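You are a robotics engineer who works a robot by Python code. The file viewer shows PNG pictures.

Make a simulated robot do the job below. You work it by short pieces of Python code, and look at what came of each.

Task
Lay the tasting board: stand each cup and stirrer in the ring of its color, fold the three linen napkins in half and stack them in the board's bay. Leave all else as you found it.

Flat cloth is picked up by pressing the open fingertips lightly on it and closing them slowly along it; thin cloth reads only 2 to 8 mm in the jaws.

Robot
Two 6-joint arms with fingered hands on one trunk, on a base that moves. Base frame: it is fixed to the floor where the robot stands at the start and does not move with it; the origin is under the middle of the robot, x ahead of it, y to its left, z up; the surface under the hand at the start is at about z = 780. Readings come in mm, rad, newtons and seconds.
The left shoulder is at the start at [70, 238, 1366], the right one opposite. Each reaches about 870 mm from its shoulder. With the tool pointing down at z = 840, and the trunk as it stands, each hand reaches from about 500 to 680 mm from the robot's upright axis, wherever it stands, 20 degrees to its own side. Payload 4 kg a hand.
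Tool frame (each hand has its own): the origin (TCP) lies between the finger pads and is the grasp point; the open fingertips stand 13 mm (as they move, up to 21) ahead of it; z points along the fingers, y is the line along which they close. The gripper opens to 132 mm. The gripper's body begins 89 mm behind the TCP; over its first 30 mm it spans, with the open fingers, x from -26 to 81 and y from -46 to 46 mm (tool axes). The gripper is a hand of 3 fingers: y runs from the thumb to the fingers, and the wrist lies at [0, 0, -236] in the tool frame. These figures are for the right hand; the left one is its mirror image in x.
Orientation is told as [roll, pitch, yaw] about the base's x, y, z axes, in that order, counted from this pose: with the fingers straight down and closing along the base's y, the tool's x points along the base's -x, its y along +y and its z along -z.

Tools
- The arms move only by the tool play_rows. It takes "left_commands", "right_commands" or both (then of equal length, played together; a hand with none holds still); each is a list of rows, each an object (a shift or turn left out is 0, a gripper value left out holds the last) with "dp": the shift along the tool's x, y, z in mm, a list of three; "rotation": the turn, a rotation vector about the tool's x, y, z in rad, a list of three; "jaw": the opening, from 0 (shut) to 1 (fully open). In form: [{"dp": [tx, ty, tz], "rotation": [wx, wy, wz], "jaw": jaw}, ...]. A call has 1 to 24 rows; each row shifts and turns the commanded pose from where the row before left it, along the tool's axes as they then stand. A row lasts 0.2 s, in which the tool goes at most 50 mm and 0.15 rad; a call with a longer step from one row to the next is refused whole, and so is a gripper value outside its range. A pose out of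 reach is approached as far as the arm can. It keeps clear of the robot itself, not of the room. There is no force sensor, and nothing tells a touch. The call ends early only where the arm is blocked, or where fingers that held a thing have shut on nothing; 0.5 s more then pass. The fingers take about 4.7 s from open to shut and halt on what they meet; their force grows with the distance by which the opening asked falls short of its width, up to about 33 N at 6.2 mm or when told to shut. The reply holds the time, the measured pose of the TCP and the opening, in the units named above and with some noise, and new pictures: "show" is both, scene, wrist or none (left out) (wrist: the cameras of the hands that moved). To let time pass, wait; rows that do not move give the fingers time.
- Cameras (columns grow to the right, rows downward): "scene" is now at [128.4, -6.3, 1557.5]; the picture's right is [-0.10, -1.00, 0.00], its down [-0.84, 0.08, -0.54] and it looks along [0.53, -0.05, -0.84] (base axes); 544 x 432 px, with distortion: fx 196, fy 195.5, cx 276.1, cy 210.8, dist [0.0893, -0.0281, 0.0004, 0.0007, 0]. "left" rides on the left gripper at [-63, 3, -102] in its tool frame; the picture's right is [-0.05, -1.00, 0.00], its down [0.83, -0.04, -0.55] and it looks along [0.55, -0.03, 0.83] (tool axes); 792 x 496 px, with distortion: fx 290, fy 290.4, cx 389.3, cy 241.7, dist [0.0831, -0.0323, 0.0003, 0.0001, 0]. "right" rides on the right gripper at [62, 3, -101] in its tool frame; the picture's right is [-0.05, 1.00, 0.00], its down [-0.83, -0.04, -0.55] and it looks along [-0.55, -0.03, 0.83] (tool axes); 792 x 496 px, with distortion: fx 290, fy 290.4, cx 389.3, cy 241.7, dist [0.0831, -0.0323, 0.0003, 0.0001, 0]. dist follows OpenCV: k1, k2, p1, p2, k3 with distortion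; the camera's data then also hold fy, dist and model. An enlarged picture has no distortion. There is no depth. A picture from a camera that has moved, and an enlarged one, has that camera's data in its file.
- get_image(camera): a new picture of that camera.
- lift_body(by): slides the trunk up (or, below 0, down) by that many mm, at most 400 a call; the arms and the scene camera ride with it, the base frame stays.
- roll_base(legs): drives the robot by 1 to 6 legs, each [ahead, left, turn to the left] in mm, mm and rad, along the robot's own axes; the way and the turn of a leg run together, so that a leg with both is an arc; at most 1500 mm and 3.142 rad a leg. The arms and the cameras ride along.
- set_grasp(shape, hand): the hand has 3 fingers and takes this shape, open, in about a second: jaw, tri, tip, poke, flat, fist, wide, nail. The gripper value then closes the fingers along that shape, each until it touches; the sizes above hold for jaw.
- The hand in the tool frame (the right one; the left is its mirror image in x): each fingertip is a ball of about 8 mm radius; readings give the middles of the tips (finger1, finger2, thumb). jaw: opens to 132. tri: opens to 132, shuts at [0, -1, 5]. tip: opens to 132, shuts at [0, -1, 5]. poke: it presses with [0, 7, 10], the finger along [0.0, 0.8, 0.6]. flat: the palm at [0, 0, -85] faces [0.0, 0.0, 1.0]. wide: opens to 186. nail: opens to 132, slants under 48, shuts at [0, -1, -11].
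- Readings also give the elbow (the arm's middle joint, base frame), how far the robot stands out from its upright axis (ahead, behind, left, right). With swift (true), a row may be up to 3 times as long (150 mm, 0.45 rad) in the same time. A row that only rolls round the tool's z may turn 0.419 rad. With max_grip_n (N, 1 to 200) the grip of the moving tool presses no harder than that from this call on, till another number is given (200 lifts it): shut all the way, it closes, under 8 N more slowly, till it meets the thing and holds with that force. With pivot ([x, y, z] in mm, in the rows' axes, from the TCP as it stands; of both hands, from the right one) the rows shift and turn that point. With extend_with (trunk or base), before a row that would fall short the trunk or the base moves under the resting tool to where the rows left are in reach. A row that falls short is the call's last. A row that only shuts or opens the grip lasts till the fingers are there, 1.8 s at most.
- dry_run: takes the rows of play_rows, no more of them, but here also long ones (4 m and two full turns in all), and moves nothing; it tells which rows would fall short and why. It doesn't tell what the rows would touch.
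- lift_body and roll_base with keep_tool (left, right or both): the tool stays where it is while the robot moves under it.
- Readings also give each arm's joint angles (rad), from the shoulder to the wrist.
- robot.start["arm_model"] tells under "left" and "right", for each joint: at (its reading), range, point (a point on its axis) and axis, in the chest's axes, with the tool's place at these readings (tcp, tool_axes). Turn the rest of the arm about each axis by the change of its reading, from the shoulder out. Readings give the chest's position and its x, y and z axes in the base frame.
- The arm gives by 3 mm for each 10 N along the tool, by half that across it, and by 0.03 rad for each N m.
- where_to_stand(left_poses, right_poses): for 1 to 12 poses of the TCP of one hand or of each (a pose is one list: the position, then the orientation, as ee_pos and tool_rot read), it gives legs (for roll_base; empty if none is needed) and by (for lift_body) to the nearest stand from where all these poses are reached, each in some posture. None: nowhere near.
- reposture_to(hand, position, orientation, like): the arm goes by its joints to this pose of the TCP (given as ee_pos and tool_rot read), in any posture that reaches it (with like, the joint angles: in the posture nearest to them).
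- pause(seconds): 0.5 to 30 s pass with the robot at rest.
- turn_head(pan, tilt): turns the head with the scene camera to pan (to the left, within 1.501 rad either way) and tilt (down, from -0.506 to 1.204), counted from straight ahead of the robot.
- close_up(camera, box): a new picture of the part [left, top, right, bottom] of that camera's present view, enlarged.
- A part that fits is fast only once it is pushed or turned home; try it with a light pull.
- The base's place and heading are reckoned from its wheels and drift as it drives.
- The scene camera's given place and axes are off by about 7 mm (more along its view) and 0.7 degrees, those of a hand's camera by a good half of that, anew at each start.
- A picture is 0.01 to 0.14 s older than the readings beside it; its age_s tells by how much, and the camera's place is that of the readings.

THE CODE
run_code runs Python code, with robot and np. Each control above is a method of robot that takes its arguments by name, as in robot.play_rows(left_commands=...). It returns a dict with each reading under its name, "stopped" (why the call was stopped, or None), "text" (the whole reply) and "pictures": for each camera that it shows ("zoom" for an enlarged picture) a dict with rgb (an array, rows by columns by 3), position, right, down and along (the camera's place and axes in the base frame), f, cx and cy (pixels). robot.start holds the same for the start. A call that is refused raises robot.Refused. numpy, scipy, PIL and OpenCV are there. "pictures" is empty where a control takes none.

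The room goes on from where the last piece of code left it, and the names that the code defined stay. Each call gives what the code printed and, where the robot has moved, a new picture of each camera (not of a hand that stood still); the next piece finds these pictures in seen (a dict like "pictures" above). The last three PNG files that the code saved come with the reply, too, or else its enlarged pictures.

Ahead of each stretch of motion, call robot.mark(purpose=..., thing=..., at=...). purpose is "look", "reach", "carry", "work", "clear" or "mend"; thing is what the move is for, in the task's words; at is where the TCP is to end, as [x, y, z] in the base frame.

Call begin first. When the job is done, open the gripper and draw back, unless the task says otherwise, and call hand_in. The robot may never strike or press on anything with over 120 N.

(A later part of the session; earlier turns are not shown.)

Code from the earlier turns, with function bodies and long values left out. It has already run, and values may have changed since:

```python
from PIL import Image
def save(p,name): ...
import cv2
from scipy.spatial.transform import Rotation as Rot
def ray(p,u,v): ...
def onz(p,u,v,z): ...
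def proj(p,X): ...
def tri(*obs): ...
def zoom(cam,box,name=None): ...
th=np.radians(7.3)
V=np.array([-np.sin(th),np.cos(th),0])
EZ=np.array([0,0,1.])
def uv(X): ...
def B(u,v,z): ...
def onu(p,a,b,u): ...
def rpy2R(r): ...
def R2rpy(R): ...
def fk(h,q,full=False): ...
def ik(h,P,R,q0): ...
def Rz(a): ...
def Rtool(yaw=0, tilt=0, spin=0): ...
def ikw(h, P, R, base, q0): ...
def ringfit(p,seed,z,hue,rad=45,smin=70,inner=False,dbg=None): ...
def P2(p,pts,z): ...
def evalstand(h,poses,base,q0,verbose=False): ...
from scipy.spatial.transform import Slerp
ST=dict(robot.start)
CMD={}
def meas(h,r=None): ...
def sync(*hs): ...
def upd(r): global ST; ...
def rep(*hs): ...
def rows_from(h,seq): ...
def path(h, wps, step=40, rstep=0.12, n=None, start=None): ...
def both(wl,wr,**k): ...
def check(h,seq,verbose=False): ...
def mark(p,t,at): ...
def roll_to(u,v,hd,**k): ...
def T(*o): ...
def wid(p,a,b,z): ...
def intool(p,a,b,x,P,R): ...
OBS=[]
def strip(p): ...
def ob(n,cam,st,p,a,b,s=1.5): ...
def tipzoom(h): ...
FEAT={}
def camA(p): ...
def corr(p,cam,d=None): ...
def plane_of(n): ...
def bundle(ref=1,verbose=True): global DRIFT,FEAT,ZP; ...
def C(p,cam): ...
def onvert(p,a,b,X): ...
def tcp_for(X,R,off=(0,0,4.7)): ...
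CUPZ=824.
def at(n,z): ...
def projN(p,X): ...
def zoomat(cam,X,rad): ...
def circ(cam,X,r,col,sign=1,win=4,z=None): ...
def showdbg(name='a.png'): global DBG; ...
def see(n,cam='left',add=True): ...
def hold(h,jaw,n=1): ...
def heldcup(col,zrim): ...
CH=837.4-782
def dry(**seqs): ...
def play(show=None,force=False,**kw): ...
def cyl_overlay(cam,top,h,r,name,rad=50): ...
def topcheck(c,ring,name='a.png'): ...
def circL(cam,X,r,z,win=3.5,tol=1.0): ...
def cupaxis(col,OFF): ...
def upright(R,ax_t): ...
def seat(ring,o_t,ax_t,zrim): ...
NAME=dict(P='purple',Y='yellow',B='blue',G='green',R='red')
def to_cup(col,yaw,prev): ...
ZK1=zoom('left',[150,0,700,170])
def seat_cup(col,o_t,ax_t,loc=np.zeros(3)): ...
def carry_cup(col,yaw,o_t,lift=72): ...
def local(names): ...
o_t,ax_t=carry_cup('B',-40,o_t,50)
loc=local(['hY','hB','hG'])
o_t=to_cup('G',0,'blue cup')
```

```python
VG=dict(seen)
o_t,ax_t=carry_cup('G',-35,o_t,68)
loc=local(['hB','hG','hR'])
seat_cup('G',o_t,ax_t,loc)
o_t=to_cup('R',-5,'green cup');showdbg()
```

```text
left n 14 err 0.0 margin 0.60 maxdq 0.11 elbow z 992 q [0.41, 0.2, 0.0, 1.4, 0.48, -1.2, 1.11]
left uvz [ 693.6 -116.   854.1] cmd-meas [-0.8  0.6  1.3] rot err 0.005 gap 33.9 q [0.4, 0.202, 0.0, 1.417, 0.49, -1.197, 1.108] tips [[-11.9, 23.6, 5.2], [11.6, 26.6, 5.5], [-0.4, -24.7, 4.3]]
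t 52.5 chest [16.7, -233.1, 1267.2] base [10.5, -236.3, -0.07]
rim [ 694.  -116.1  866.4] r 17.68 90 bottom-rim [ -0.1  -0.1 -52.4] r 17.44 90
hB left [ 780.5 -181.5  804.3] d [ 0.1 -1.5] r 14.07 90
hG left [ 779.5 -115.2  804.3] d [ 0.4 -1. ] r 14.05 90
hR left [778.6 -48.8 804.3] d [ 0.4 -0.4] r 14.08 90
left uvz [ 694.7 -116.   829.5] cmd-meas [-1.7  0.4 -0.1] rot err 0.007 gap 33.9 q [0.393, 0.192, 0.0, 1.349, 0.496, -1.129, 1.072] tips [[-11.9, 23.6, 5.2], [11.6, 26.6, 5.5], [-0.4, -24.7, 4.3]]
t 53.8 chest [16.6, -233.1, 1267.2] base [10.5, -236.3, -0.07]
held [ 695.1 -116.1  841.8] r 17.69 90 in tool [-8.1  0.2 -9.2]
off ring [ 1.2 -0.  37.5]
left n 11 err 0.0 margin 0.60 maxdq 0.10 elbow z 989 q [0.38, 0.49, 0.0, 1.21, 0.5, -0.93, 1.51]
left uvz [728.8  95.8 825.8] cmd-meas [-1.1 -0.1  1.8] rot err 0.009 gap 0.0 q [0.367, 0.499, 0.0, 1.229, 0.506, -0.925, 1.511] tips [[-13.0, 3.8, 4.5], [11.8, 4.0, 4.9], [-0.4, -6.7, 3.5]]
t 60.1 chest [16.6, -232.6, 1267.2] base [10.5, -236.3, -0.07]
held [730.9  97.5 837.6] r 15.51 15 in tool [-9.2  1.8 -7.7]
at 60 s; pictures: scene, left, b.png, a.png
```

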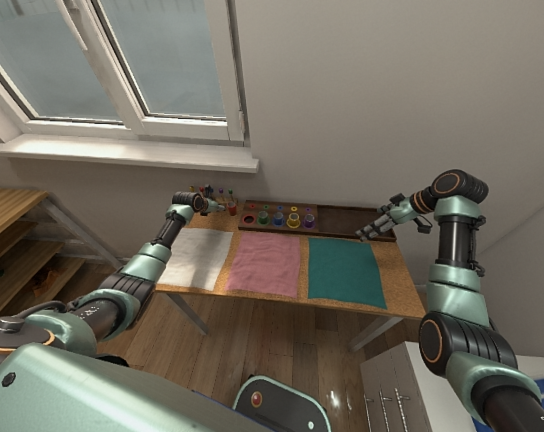

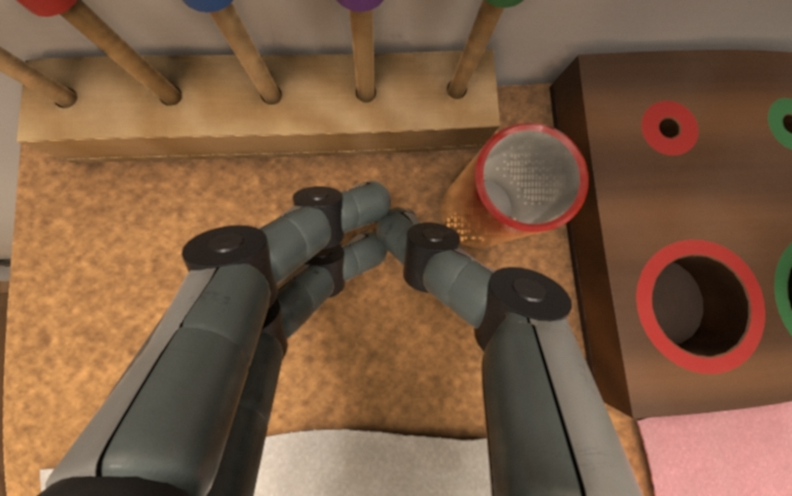

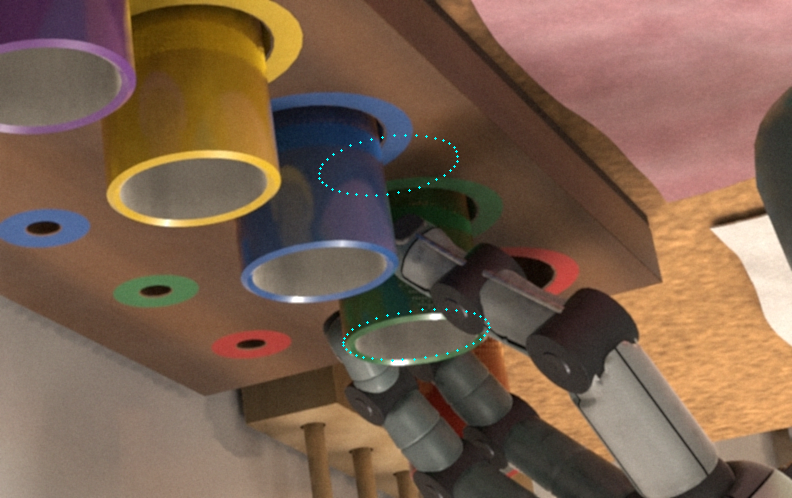

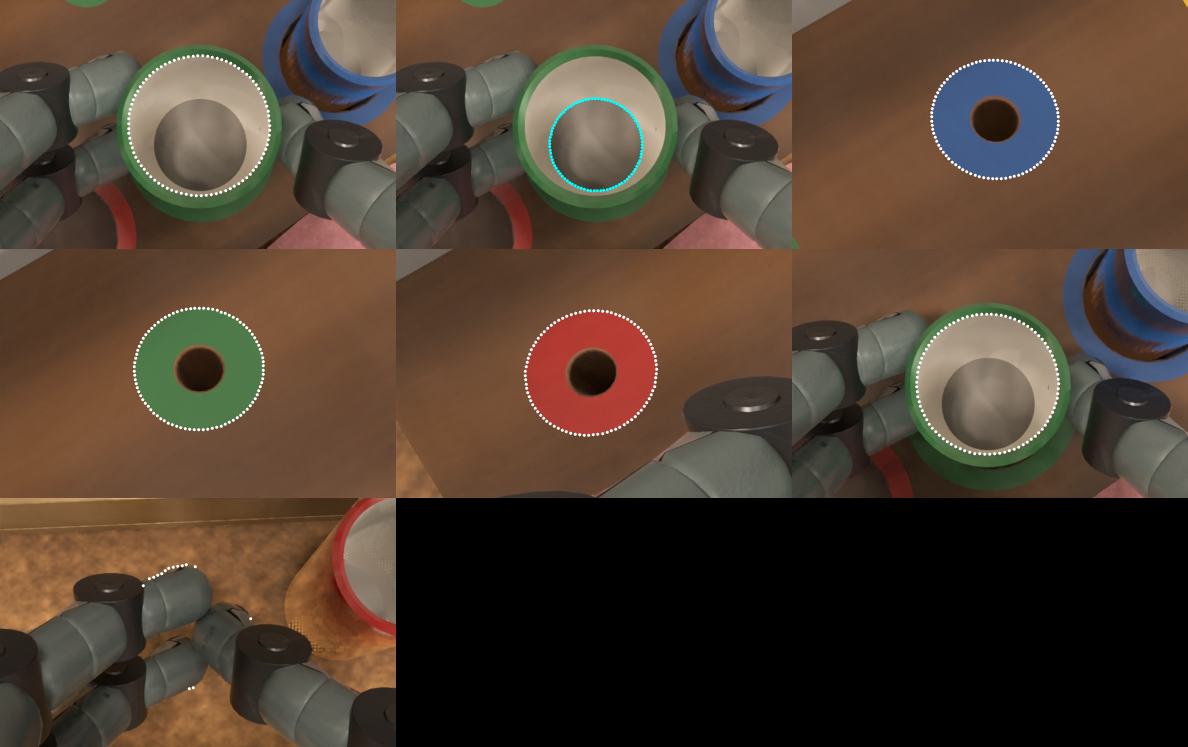

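```python
OBS=[o for o in OBS]
X=onz(C(seen['left'],'left'),532,177,837.6);c,r,k,z,px=circ('left',X,17.5,'R',1);print(uv(c),r,k);RED=c
ZK2=zoom('left',[20,0,560,170],'a.png');save(ZK1,'b.png')
ZS4=zoom('scene',[180,175,330,250],'c.png')
DBG=[]
```

```text
[745.9  39.5 837.6] 17.50346474568177 90
at 60 s; pictures: a.png, b.png, c.png
```

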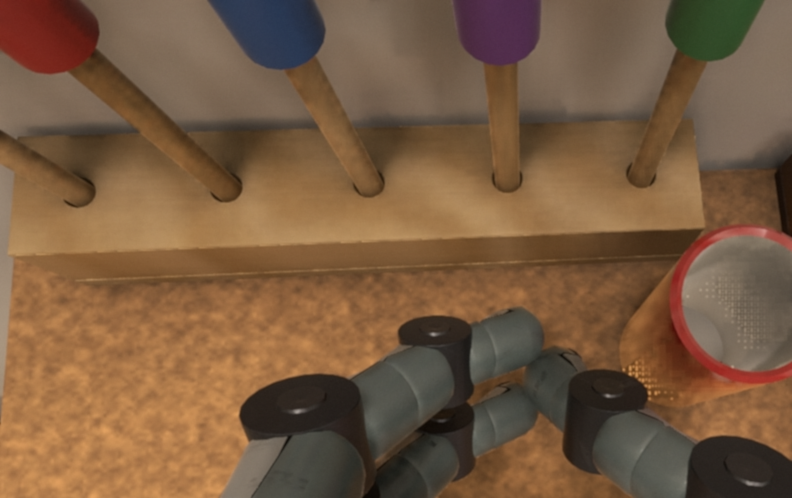

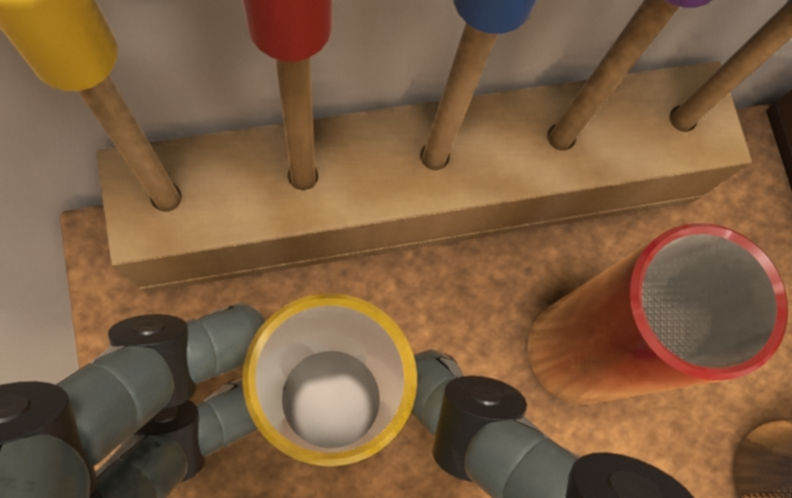

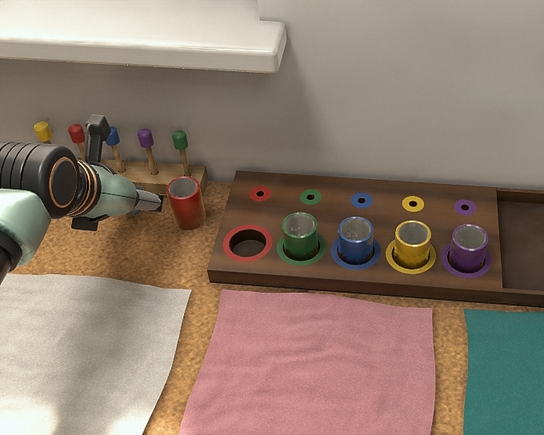

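```python
cK1,cK2=C(ZK1,'left'),C(ZK2,'left')
print('red then',uv(onz(cK1,709,302,837.6)))
for n,a,b in [('kY',(166,197),(79,192)),('kR',(303,177),(226,187)),('kB',(435,156),(369,183)),('kP',(562,136),(507,179)),('kG',(684,118),(641,175))]:
    print(n,uv(FEAT[n]),uv(onz(cK1,*a,804)),uv(onz(cK2,*b,804)))
    ob(n,'left',1,ZK1,*a);ob(n,'left',1,ZK2,*b)
Rg=Rtool(-12,40);G=tcp_for(B(727.9,192.1,824),Rg);Rp=Rtool(-42,39);o_=np.array([-8.1,.3,-8.6]);H=tcp_for(at('rY',804.3+CH+8),Rp,o_);S=Slerp([0,1],Rot.from_matrix([Rg,Rp]))
top=G+EZ*72;d=H-G;d[2]=0;L=np.linalg.norm(d);d/=L
wp=[(G+EZ*40,Rg,None,24),(top+d*22,S(0.05).as_matrix(),None,30),(G+d*(L-50)+EZ*62,S(0.9).as_matrix(),None),(H+EZ*12-d*5,Rp,None,30),(H,Rp,None,15)]
for s in path('left',wp,step=45,start=(G,Rg))[:8]: print(uv(s[0]-G))
```

```text
red then [730.2  95.4 837.6]
kY [800.5 235.4 804. ] [800.5 234.2 804. ] [800.7 235.5 804. ]
kR [801.2 189.9 804. ] [800.8 188.9 804. ] [801.4 190.  804. ]
kB [801.7 145.  804. ] [801.8 143.5 804. ] [801.8 144.4 804. ]
kP [802.3  99.3 804. ] [802.7  98.2 804. ] [802.2  99.1 804. ]
kG [802.9  54.2 804. ] [803.1  53.2 804. ] [802.7  53.8 804. ]
[ 0.   0.  12.8]
[ 0.   0.  34.5]
[-0.5 -8.  60.8]
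[ -2.  -28.8  72. ]
[ -3.9 -57.3  71.8]
[ -6.4 -94.3  71.5]
[  -9.3 -137.5   70.9]
[ -12.5 -184.5   70. ]
at 60 s; pictures: none, as the robot has not moved
```

```python
OBS=[o for o in OBS]
P0,R0_=CMD['left'];Rg=Rtool(0,40);X=RED.copy();X[2]=CUPZ;G=tcp_for(X,Rg)+B(-1,0,1.5)
mark('mend','red cup',G)
sq=path('left',[(P0+B(-8,0,45),R0_,60/132,12),(G+B(-14,0,45),Rg,60/132,14),(G,Rg,54/132,16)])
print(len(sq));play(left=sq+[(G,Rg,0.0)],max_grip_n=10);rep('left')
c,r=heldcup('R',837.6);P,R=meas('left');o_t=R.T@(c-P);DBG=[]
```

```text
12
left uvz [742.9  39.7 827.5] cmd-meas [-1.  -0.2  1.6] rot err 0.007 gap 35.5 q [0.429, 0.342, 0.0, 1.229, 0.248, -0.976, 1.679] tips [[-11.7, 25.1, 5.4], [12.1, 26.1, 5.3], [-0.3, -26.3, 3.9]]
t 64.4 chest [16.7, -232.8, 1267.2] base [10.5, -236.3, -0.07]
held [745.5  40.1 837.6] r 17.66 90 in tool [-8.5  0.3 -6. ]
at 64 s; pictures: scene, left, 195_zoom.png
```

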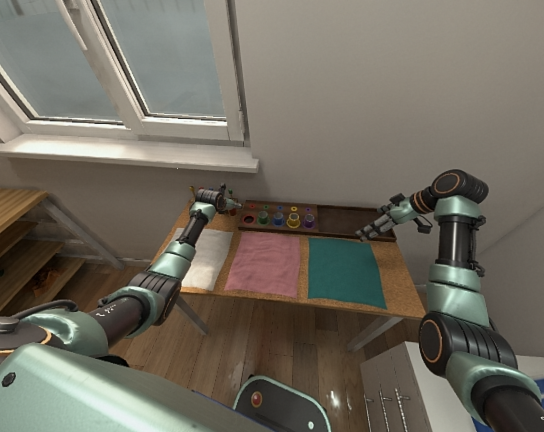

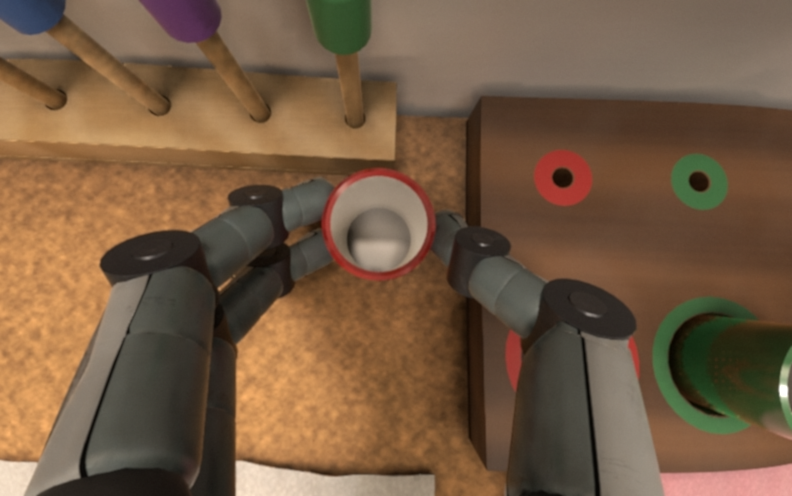

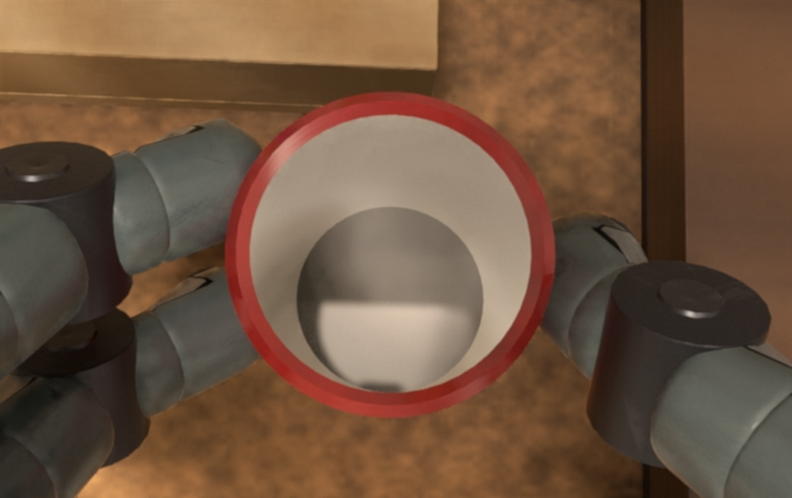

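```python
ZK3=zoom('left',[0,0,420,160])
G,Rg=CMD['left'];Rp=Rtool(-32,39);H=tcp_for(at('rR',804.3+CH+8),Rp,o_t);S=Slerp([0,1],Rot.from_matrix([Rg,Rp]))
sq=path('left',[(G+B(-6,0,30),Rg,None,18),(G+B(-22,-12,52),S(0.15).as_matrix(),None,22),(H+B(2,10,16),S(0.95).as_matrix(),None,26),(H,Rp,None,12)])
mark('carry','red cup',H-EZ*26)
play(left=sq);rep('left')
o_t,ax_t=cupaxis('R',o_t)
loc=local(['hB','hG','hR'])
seat_cup('R',o_t,ax_t,loc);showdbg()
```

```text
left uvz [691.1 -49.2 856.6] cmd-meas [-0.8  0.8  1.1] rot err 0.003 gap 35.2 q [0.351, 0.36, 0.0, 1.447, 0.62, -1.175, 1.147] tips [[-11.7, 25.1, 5.4], [12.1, 26.1, 5.3], [-0.3, -26.3, 3.9]]
t 66.8 chest [16.7, -232.8, 1267.2] base [10.5, -236.3, -0.07]
rim [693.7 -51.  866.7] r 17.58 90 bottom-rim [ -0.    0.  -52.4] r 17.39 87
hB left [ 780.7 -181.6  804.3] d [ 0.2 -1.6] r 14.04 90
hG left [ 779.7 -115.4  804.3] d [ 0.5 -1.3] r 14.03 90
hR left [778.7 -49.1 804.3] d [ 0.6 -0.8] r 14.06 90
left uvz [691.6 -48.7 832. ] cmd-meas [-1.3  0.1 -0.5] rot err 0.004 gap 35.2 q [0.344, 0.344, 0.0, 1.381, 0.62, -1.112, 1.105] tips [[-11.7, 25.1, 5.4], [12.1, 26.1, 5.3], [-0.3, -26.3, 3.9]]
t 68.3 chest [16.1, -233.1, 1267.3] base [10.5, -236.3, -0.07]
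held [694.1 -50.6 842.1] r 17.67 90 in tool [-8.8 -0.3 -5.8]
off ring [ 0.8  0.3 37.7]
at 68 s; pictures: scene, left, b.png, a.png
```

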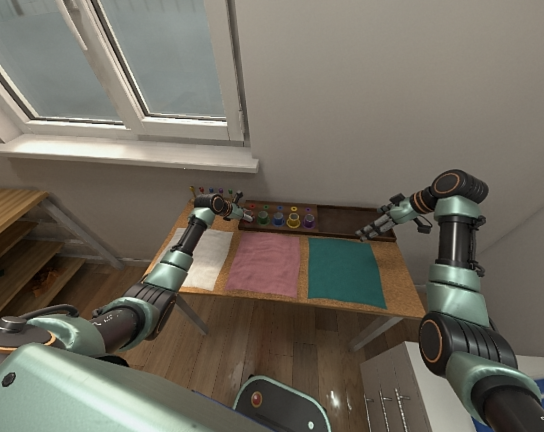

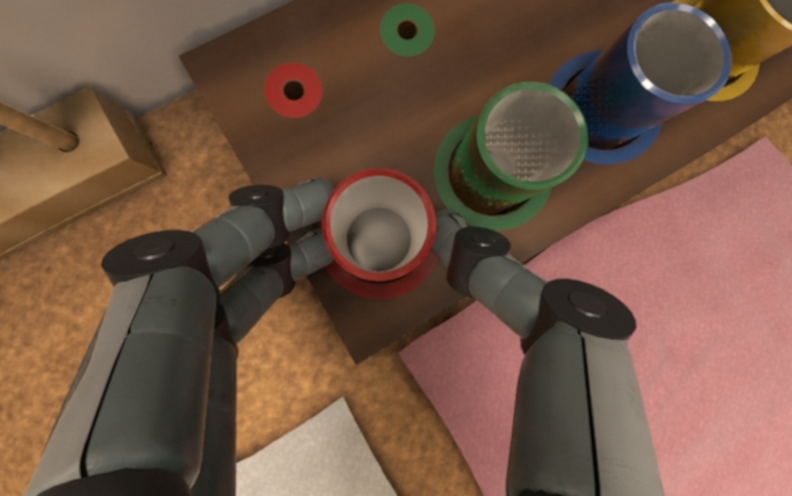

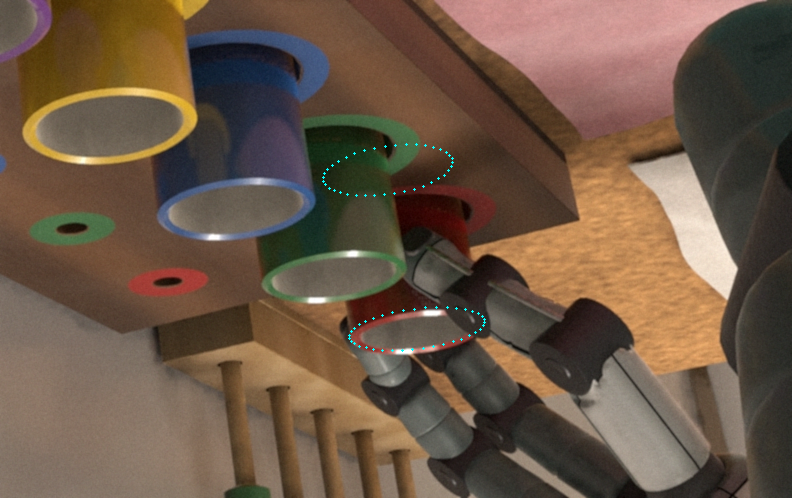

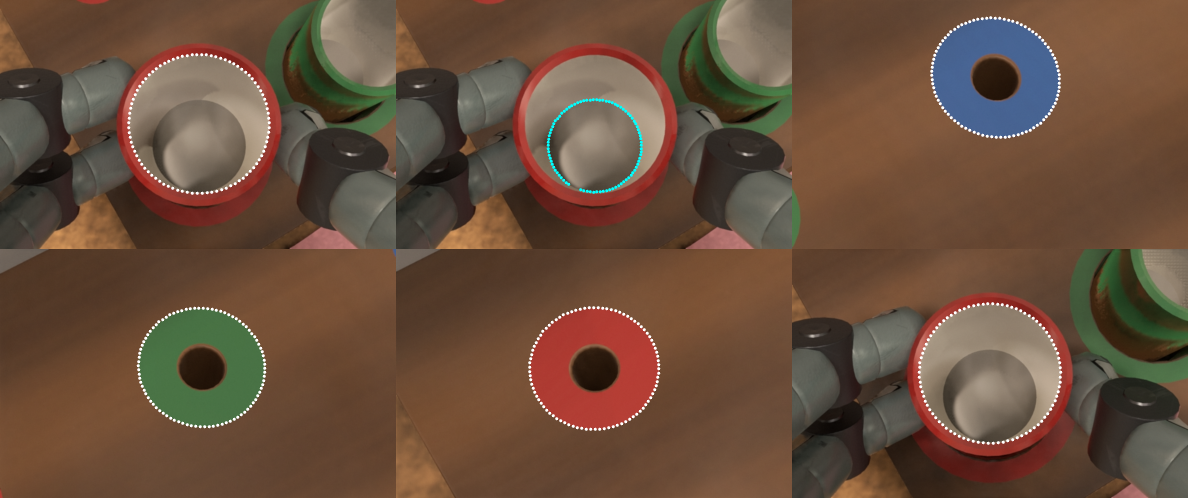

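```python
bundle()
TS=70
ps=[('hov',B(715,50,905),Rtool(5,TS)),('kG',B(799,54,863),Rtool(10,TS)),('kY',B(797,235,863),Rtool(12,TS)),('kYup',B(730,235,940),Rtool(12,TS)),('mid',B(730,-50,940),Rtool(-10,TS)),
('hR',B(774,-48,890),Rtool(-5,TS)),('hG',B(775,-114,865),Rtool(-8,TS)),('hB',B(776,-180,865),Rtool(-10,TS)),('hY',B(777,-246,865),Rtool(-15,TS)),('hYup',B(735,-246,940),Rtool(-15,TS)),('hP',B(778,-312,865),Rtool(-35,TS)),('hPup',B(740,-300,940),Rtool(-35,TS))]
for cz in (1196,1166):
    print(cz,evalstand('left',ps,(-20,-236,-11.3,cz),[0.4,0.3,0,1.3,0.3,-0.5,1.58],True))
    print(evalstand('right',[('h',*CMD['right'])],(-20,-236,-11.3,cz),ST['right_joint angles'],True))
```

```text
left [ 3.1 -1.4  3.1] [0.32, 0.2, -0.1]
right [ -1.1   0.4 -11.3] [-0.45, 0.13, -0.17]
scene [-1.3  1.  12.6] [-0.33, -0.33, -0.45]
r 8.40 {'board': np.float64(805.1), 'cup': np.float64(838.1), 'rack': np.float64(804.9)} {0: [-0.4255, 2.5869, -0.0006]} rms 0.35
bad []
{'bFL': [817.0, -9.0, 805.1], 'bayFL': [820.1, -353.3, 805.2], 'bayFR': [827.7, -654.8, 805.2], 'cB': [670.6, 28.4, 838.1], 'cG': [664.1, 248.9, 838.1], 'cP': [672.3, 142.9, 838.1], 'cR': [730.1, 95.2, 838.1], 'cY': [727.1, 191.8, 838.1], 'hB': [779.6, -180.8, 805.2], 'hG': [778.6, -114.8, 805.1], 'hP': [781.6, -312.6, 805.2], 'hR': [777.6, -48.8, 805.1], 'hY': [780.8, -246.7, 805.2], 'kB': [800.7, 144.1, 804.9], 'kG': [801.9, 53.8, 804.9], 'kP': [801.4, 98.8, 804.9], 'kR': [800.0, 189.1, 804.9], 'kY': [799.4, 234.2, 804.9], 'rB': [694.1, -181.6, 805.1], 'rG': [693.2, -115.6, 805.1], 'rP': [696.5, -313.9, 805.1], 'rR': [692.4, -49.9, 805.1], 'rY': [695.4, -247.8, 805.1]}
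hov [0.15, 0.44, 0.0, 1.75, -0.05, -0.75, 2.09] err 0.0
kG [0.43, 0.29, 0.0, 1.26, -0.25, -0.56, 2.12] err 0.0
kY [0.44, 0.62, 0.0, 1.02, 0.28, -0.35, 1.86] err 0.0
kYup [0.12, 0.91, 0.0, 1.54, 0.23, -0.59, 2.3] err 0.0
mid [0.27, 0.3, 0.0, 1.76, 0.22, -0.8, 1.68] err 0.0
hR [0.36, 0.21, 0.0, 1.48, 0.06, -0.63, 1.72] err 0.0
hG [0.39, 0.06, 0.0, 1.38, -0.02, -0.55, 1.66] err 0.0
hB [0.43, -0.07, 0.0, 1.31, -0.14, -0.53, 1.65] err 0.0
hY [0.49, -0.17, 0.0, 1.21, -0.14, -0.48, 1.56] err 0.0
hYup [0.4, -0.24, 0.0, 1.57, -0.15, -0.76, 1.48] err 0.0
hP [0.61, -0.13, 0.0, 1.01, 0.57, -0.54, 0.85] err 0.0
hPup [0.5, -0.16, 0.0, 1.43, 0.37, -0.81, 1.06] err 0.0
1196 (np.float64(4.2050015418368846e-13), np.float64(0.1571640904013669), np.float64(0.34567694830351037), np.float64(910.0734543444496))
h [0.85, 0.02, 0.0, 1.32, 0.52, -1.91, -2.5] err 0.0
(np.float64(1.5692547664985564e-13), np.float64(0.09735937550567186), np.float64(1.9097706244943282), np.float64(1008.8660368662954))
hov [0.18, 0.47, 0.0, 1.81, -0.01, -0.83, 2.08] err 0.0
kG [0.44, 0.31, 0.0, 1.34, -0.2, -0.64, 2.08] err 0.0
kY [0.44, 0.65, 0.0, 1.11, 0.29, -0.43, 1.89] err 0.0
kYup [0.13, 0.97, 0.0, 1.59, 0.28, -0.65, 2.31] err 0.0
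mid [0.31, 0.32, 0.0, 1.8, 0.23, -0.88, 1.69] err 0.0
hR [0.38, 0.22, 0.0, 1.54, 0.07, -0.71, 1.72] err 0.0
hG [0.4, 0.07, 0.0, 1.46, -0.01, -0.64, 1.65] err 0.0
hB [0.45, -0.08, 0.0, 1.39, -0.13, -0.62, 1.63] err 0.0
hY [0.5, -0.18, 0.0, 1.29, -0.13, -0.57, 1.54] err 0.0
hYup [0.43, -0.26, 0.0, 1.62, -0.16, -0.84, 1.48] err 0.0
hP [0.62, -0.14, 0.0, 1.11, 0.49, -0.61, 0.94] err 0.0
hPup [0.54, -0.16, 0.0, 1.48, 0.33, -0.89, 1.1] err 0.0
1166 (np.float64(4.712281955802653e-13), np.float64(0.1459057712042618), np.float64(0.4300222961112401), np.float64(884.4925535479421))
h [0.91, 0.02, 0.0, 1.33, 0.53, -1.96, -2.47] err 0.0
(np.float64(4.2144202562404383e-13), np.float64(0.04634275439658664), np.float64(1.9607872456034134), np.float64(993.0029105779502))
at 68 s; pictures: none, as the robot has not moved
```

```python
P0,R0_=CMD['left'];h0=R0_[:,2]*[1,1,0];h0/=np.linalg.norm(h0);up=P0+EZ*48-h0*10
mark('clear','red cup',up)
play(left=hold('left',54/132))
mark('reach','green stirrer',B(799,54,863))
sq=path('left',[(up,R0_,None,20),(B(712,42,905),Rtool(8,TS),None)],step=30);assert check('left',sq)
play(left=sq);rep('left')
r=upd(robot.lift_body(by=-75,keep_tool='both'))
r=upd(robot.set_grasp(shape='tip',hand='left'));rep()
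```

```text
left n 11 err 0.0 margin 0.71 maxdq 0.18 elbow z 968 q [0.11, 0.31, 0.0, 1.61, -0.29, -0.61, 2.22]
left uvz [712.8  41.8 904.3] cmd-meas [-0.8  0.2  0.7] rot err 0.004 gap 53.1 q [0.103, 0.312, 0.0, 1.62, -0.305, -0.604, 2.229] tips [[-11.7, 35.4, 4.3], [12.1, 34.1, 4.9], [0.2, -36.6, 4.1]]
t 72.1 chest [16.3, -232.9, 1267.2] base [10.5, -236.3, -0.07]
left uvz [712.9  42.2 903.9] cmd-meas [-0.9 -0.2  1.1] rot err 0.003 gap 131.5 q [0.145, 0.382, 0.0, 1.801, -0.168, -0.82, 2.142] tips [[-12.2, 73.6, 5.6], [11.7, 72.9, 6.6], [0.4, -75.5, 3.6]]
right uvz [ 593.4 -500.5  961.3] cmd-meas [ 1.6  0.5 -1.3] rot err 0.006 gap 131.8 q [0.857, 0.023, 0.0, 1.356, 0.532, -1.943, -2.491] tips [[12.1, 74.1, 4.4], [-11.8, 74.6, 3.9], [-0.1, -74.9, 4.3]]
t 74.8 chest [16.1, -232.9, 1190.5] base [10.5, -236.3, -0.07]
at 75 s; pictures: scene, left
```

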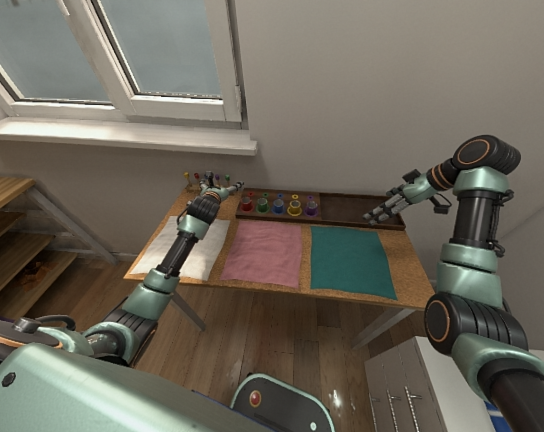

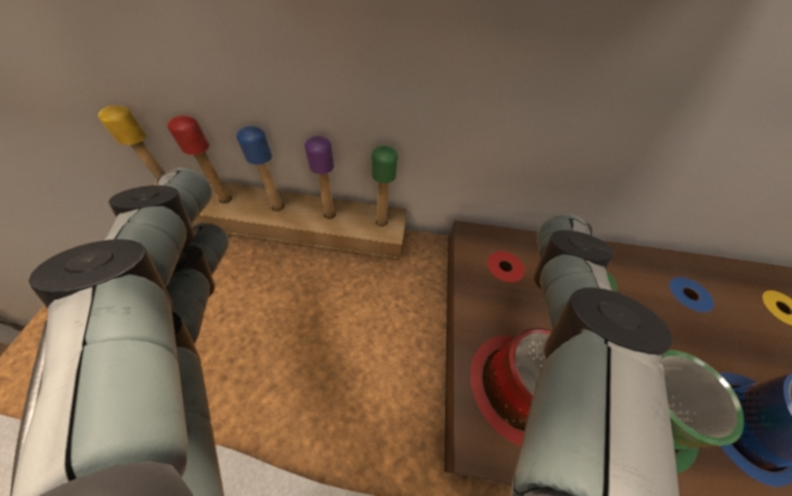

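```python
ZK4=zoom('left',[85,85,425,255],'a.png')
ZK5=zoomat('right',B(801,145,850),45);save(ZK5,'b.png')
for n in ['hR','hB','hY']: see(n)
DBG=[]
save(ZK3,'c.png')
```

```text
hR left [776.9 -48.6 805.1] d [-0.7  0.2] r 14.01 90
hB left [ 778.8 -180.5  805.2] d [-0.9  0.3] r 14.02 90
hY left [ 779.8 -246.5  805.2] d [-1.   0.2] r 14.01 90
at 75 s; pictures: a.png, b.png, c.png
```

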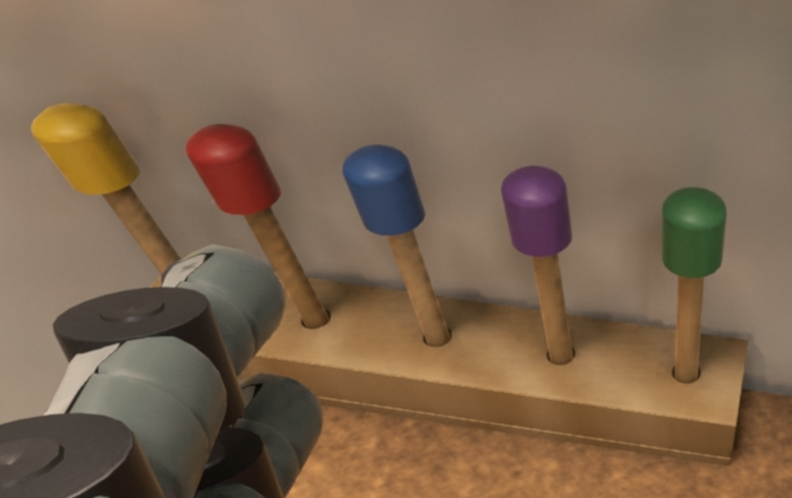

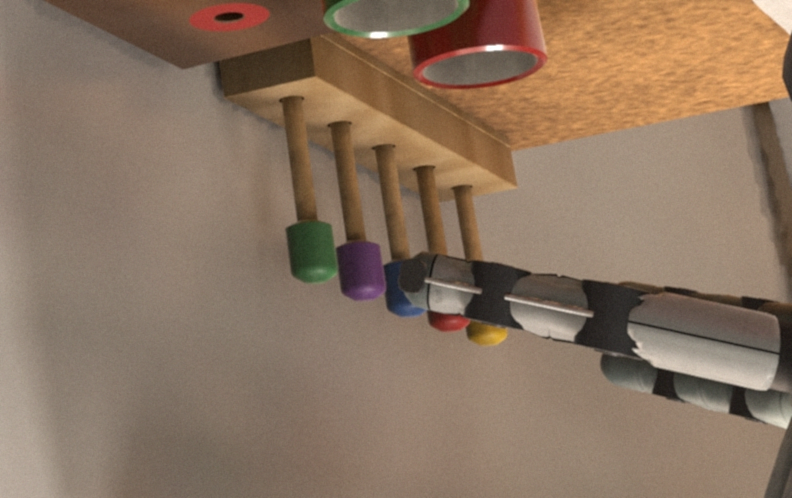

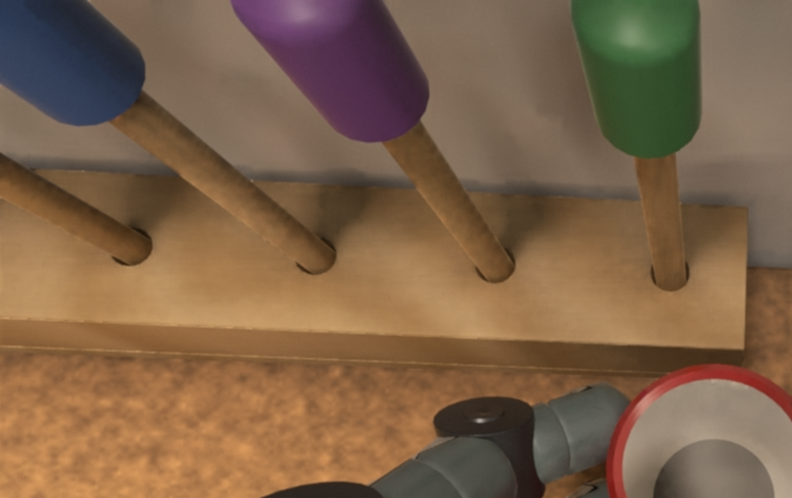

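```python
for n,a in [('kB',(437,336)),('kP',(560,355)),('kG',(686,373)),('kR',(315,318))]: ob(n,'left',1,ZK4,*a)
for n,a in [('kB',(315,257)),('kP',(494,265)),('kG',(670,274)),('kR',(131,246))]: ob(n,'left',1,ZK3,*a)
bundle(verbose=False);print(ZP,{n:uv(FEAT[n]) for n in FEAT if n[0] in 'kh'})
def stir_overlay(z,cam,bases,ax=EZ,extra=()):
    # bases: point of the stirrer's axis that sits at the rack's top when racked
    p=C(z,cam);im=np.asarray(z['rgb']).astype('uint8').copy();an=np.linspace(0,2*np.pi,28)
    e1=np.cross(ax,V);e1/=np.linalg.norm(e1);e2=np.cross(ax,e1);D=np.outer(np.cos(an),e1)+np.outer(np.sin(an),e2)
    for X in bases:
        for dz,r in ((0,4.6),(49,9),(67,9),(72,0.3)):
            for q in projN(p,X+ax*dz+r*D): cv2.circle(im,(int(round(q[0])),int(round(q[1]))),1,(0,255,255),-1)
    an=np.linspace(0,2*np.pi,36);D=np.c_[np.cos(an),np.sin(an),0*an]
    for X,r,col in extra:
        for q in projN(p,X+r*D): cv2.circle(im,(int(round(q[0])),int(round(q[1]))),1,col,-1)
    return im
KS=[FEAT['k'+c] for c in 'GPBRY']
Image.fromarray(np.vstack([stir_overlay(ZK4,'left',KS),stir_overlay(ZK5,'right',KS)])).save('a.png')
KZ=863.
Rg=Rtool(10,TS);G=tcp_for(at('kG',KZ),Rg);hd=Rz(th+np.radians(10))[:,0]
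sq=path('left',[(G-hd*32+EZ*6,Rg,28/132)],n=8)
play(left=sq+hold('left',28/132)[:0]+[(sq[-1][0],Rg,28/132)]*1);rep('left')
```

```text
{'board': np.float64(804.3971241579532), 'cup': np.float64(837.3866720038664), 'rack': np.float64(804.2996132462563)} {'hB': array([ 779.6, -180.8,  804.4]), 'hG': array([ 778.6, -114.7,  804.4]), 'hP': array([ 781.6, -312.5,  804.4]), 'hR': array([777.5, -48.7, 804.4]), 'hY': array([ 780.6, -246.6,  804.4]), 'kB': array([800.5, 144.2, 804.3]), 'kG': array([801.7,  54.1, 804.3]), 'kP': array([801.1,  99.2, 804.3]), 'kR': array([799.9, 189.2, 804.3]), 'kY': array([799.2, 234.1, 804.3])}
left uvz [766.7  47.5 869.5] cmd-meas [-0.9  0.3  1.1] rot err 0.003 gap 30.7 q [0.298, 0.307, 0.0, 1.501, -0.251, -0.674, 2.147] tips [[-11.8, 20.0, 5.3], [12.1, 21.3, 5.4], [0.0, -23.8, 3.7]]
t 77.1 chest [16.3, -232.9, 1190.5] base [10.5, -236.3, -0.07]
at 77 s; pictures: scene, left, a.png
```

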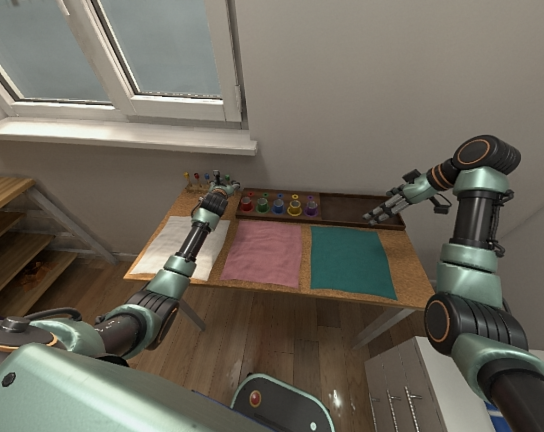

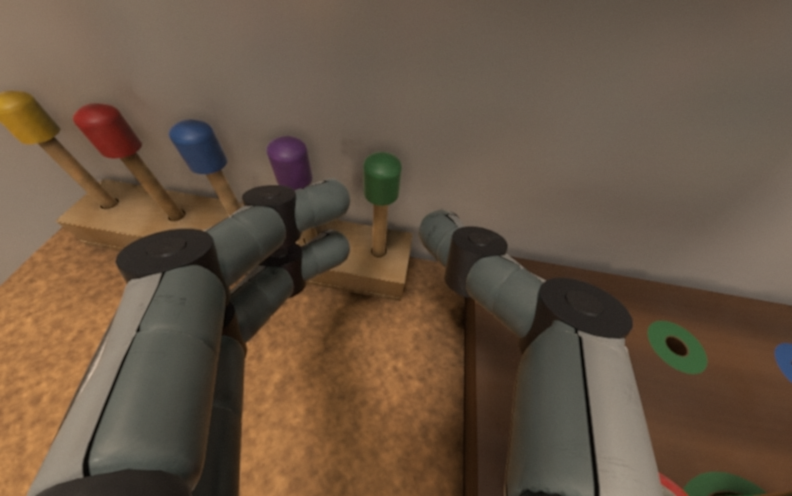

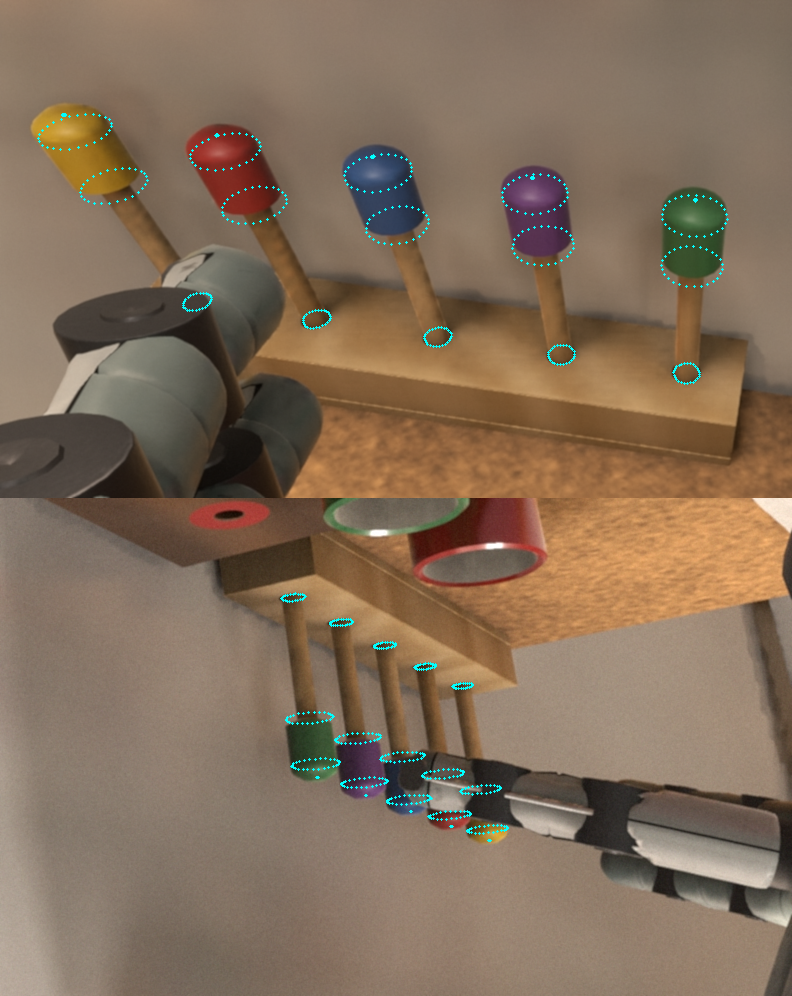

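```python
KZ=864.5
def err(h='left'): return CMD[h][0]-meas(h)[0]
G=tcp_for(at('kG',KZ),Rg)+err()
sq=path('left',[(G,Rg,None)],step=14)
play(left=sq+[(G,Rg,0.0)],max_grip_n=8);rep('left')
def stir_overlay(z,cam,bases,ax=EZ,extra=(),low=None):
    p=C(z,cam);im=np.asarray(z['rgb']).astype('uint8').copy();an=np.linspace(0,2*np.pi,24)
    e1=np.cross(ax,V);e1/=np.linalg.norm(e1);e2=np.cross(ax,e1);D=np.outer(np.cos(an),e1)+np.outer(np.sin(an),e2)
    for X in bases:
        for dz,r in ((0,4.6),(52,9),(68.3,9),(73,0.3))+(((low,4.6),) if low else ()):
            for q in projN(p,X+ax*dz+r*D): cv2.circle(im,(int(round(q[0])),int(round(q[1]))),1,(0,255,255),-1)
    an=np.linspace(0,2*np.pi,36);D=np.c_[np.cos(an),np.sin(an),0*an]
    for X,r,col in extra:
        for q in projN(p,X+r*D): cv2.circle(im,(int(round(q[0])),int(round(q[1]))),1,col,-1)
    return im
a=zoomat('left',at('kG',845),45);b=zoomat('right',at('kG',845),45)
Image.fromarray(np.vstack([stir_overlay(a,'left',[FEAT['kG']]),stir_overlay(b,'right',[FEAT['kG']])])).save('a.png')
```

```text
left uvz [797.4  53.1 866.2] cmd-meas [-0.9  0.4  1. ] rot err 0.002 gap 13.8 q [0.398, 0.3, 0.0, 1.346, -0.244, -0.609, 2.124] tips [[-11.8, 14.8, 5.1], [12.7, 12.7, 5.0], [0.6, -15.2, 4.0]]
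t 79.8 chest [16.5, -232.9, 1190.5] base [10.5, -236.3, -0.07]
at 80 s; pictures: scene, left, a.png
```

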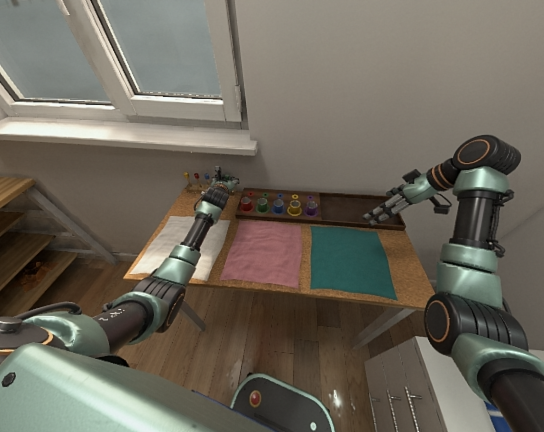

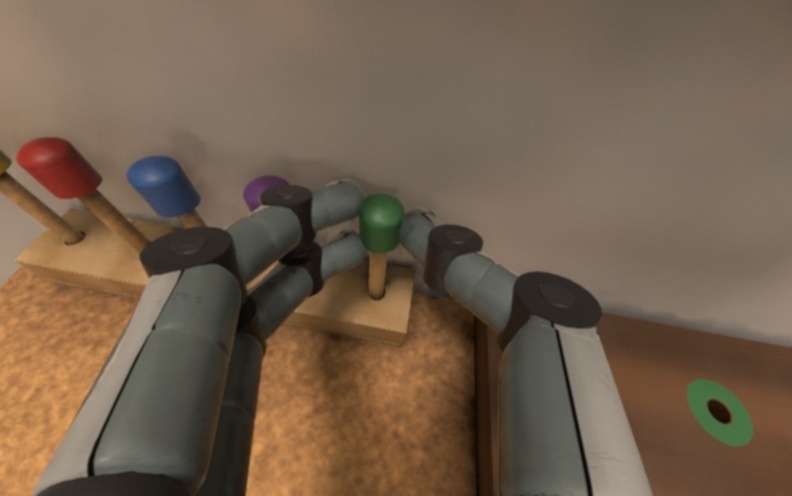

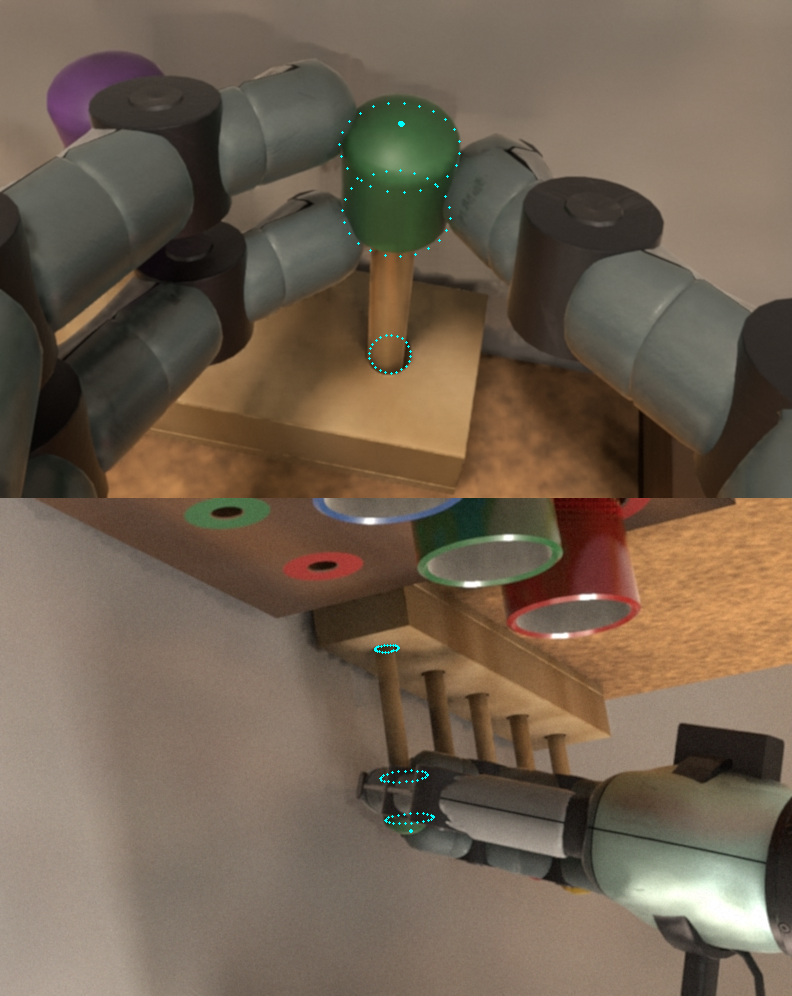

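```python
def grabbed(col):
    P,R=meas('left');return R.T@(at('k'+col,804.3)-P),R.T@EZ
def carry_stir(col,yaw,b_t):
    G,Rg=CMD['left'];Rp=Rtool(yaw,TS);H=tcp_for(at('h'+col,804.4+31),Rp,b_t)+err();S=Slerp([0,1],Rot.from_matrix([Rg,Rp]))
    g,h=uv(G),uv(H)
    s1=[(G+EZ*d,Rg,None) for d in (5,14,25,36)]
    wp=[(B(765,g[1]-6,g[2]+60),Rg,None,20),(B(738,g[1]-45,g[2]+72),S(0.15).as_matrix(),None,30),(B(738,h[1]+35,g[2]+68),S(0.9).as_matrix(),None,42),(B(h[0]-8,h[1]+2,h[2]+20),Rp,None,26),(H,Rp,None,12)]
    sq=s1+path('left',wp,start=s1[-1][:2]);assert check('left',sq)
    mark('carry',NAME[col]+' stirrer',H-EZ*30)
    play(left=sq);rep('left')
def look_stir(col,b_t,ax_t,low=-18):
    P,R=meas('left');X=P+R@b_t;h=see('h'+col);hr=see('h'+col,'right')
    a=zoomat('left',X+EZ*10,42);b=zoomat('right',X+EZ*10,42)
    Image.fromarray(np.vstack([stir_overlay(a,'left',[X],R@ax_t,low=low),stir_overlay(b,'right',[X],R@ax_t,low=low)])).save('a.png');return a,b,h,hr
b_t,ax_t=grabbed('G')
carry_stir('G',-8,b_t)
a,b,h,hr=look_stir('G',b_t,ax_t);showdbg('b.png')
```

```text
left n 15 err 0.0 margin 0.47 maxdq 0.13 elbow z 898 q [0.39, 0.07, 0.0, 1.5, -0.02, -0.68, 1.66]
left uvz [ 774.2 -114.5  897.7] cmd-meas [-1.   0.6  0.6] rot err 0.008 gap 13.4 q [0.384, 0.066, 0.0, 1.515, -0.017, -0.672, 1.66] tips [[-11.4, 14.5, 4.4], [12.0, 12.1, 5.0], [-0.2, -15.1, 2.9]]
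t 83.3 chest [16.6, -233.3, 1190.5] base [10.5, -236.3, -0.07]
hG left [ 778.4 -114.5  804.4] d [-0.2  0.2] r 13.97 89
hG right [ 779.4 -114.2  804.4] d [0.8 0.5] r 14.03 66
at 83 s; pictures: scene, left, a.png, b.png
```

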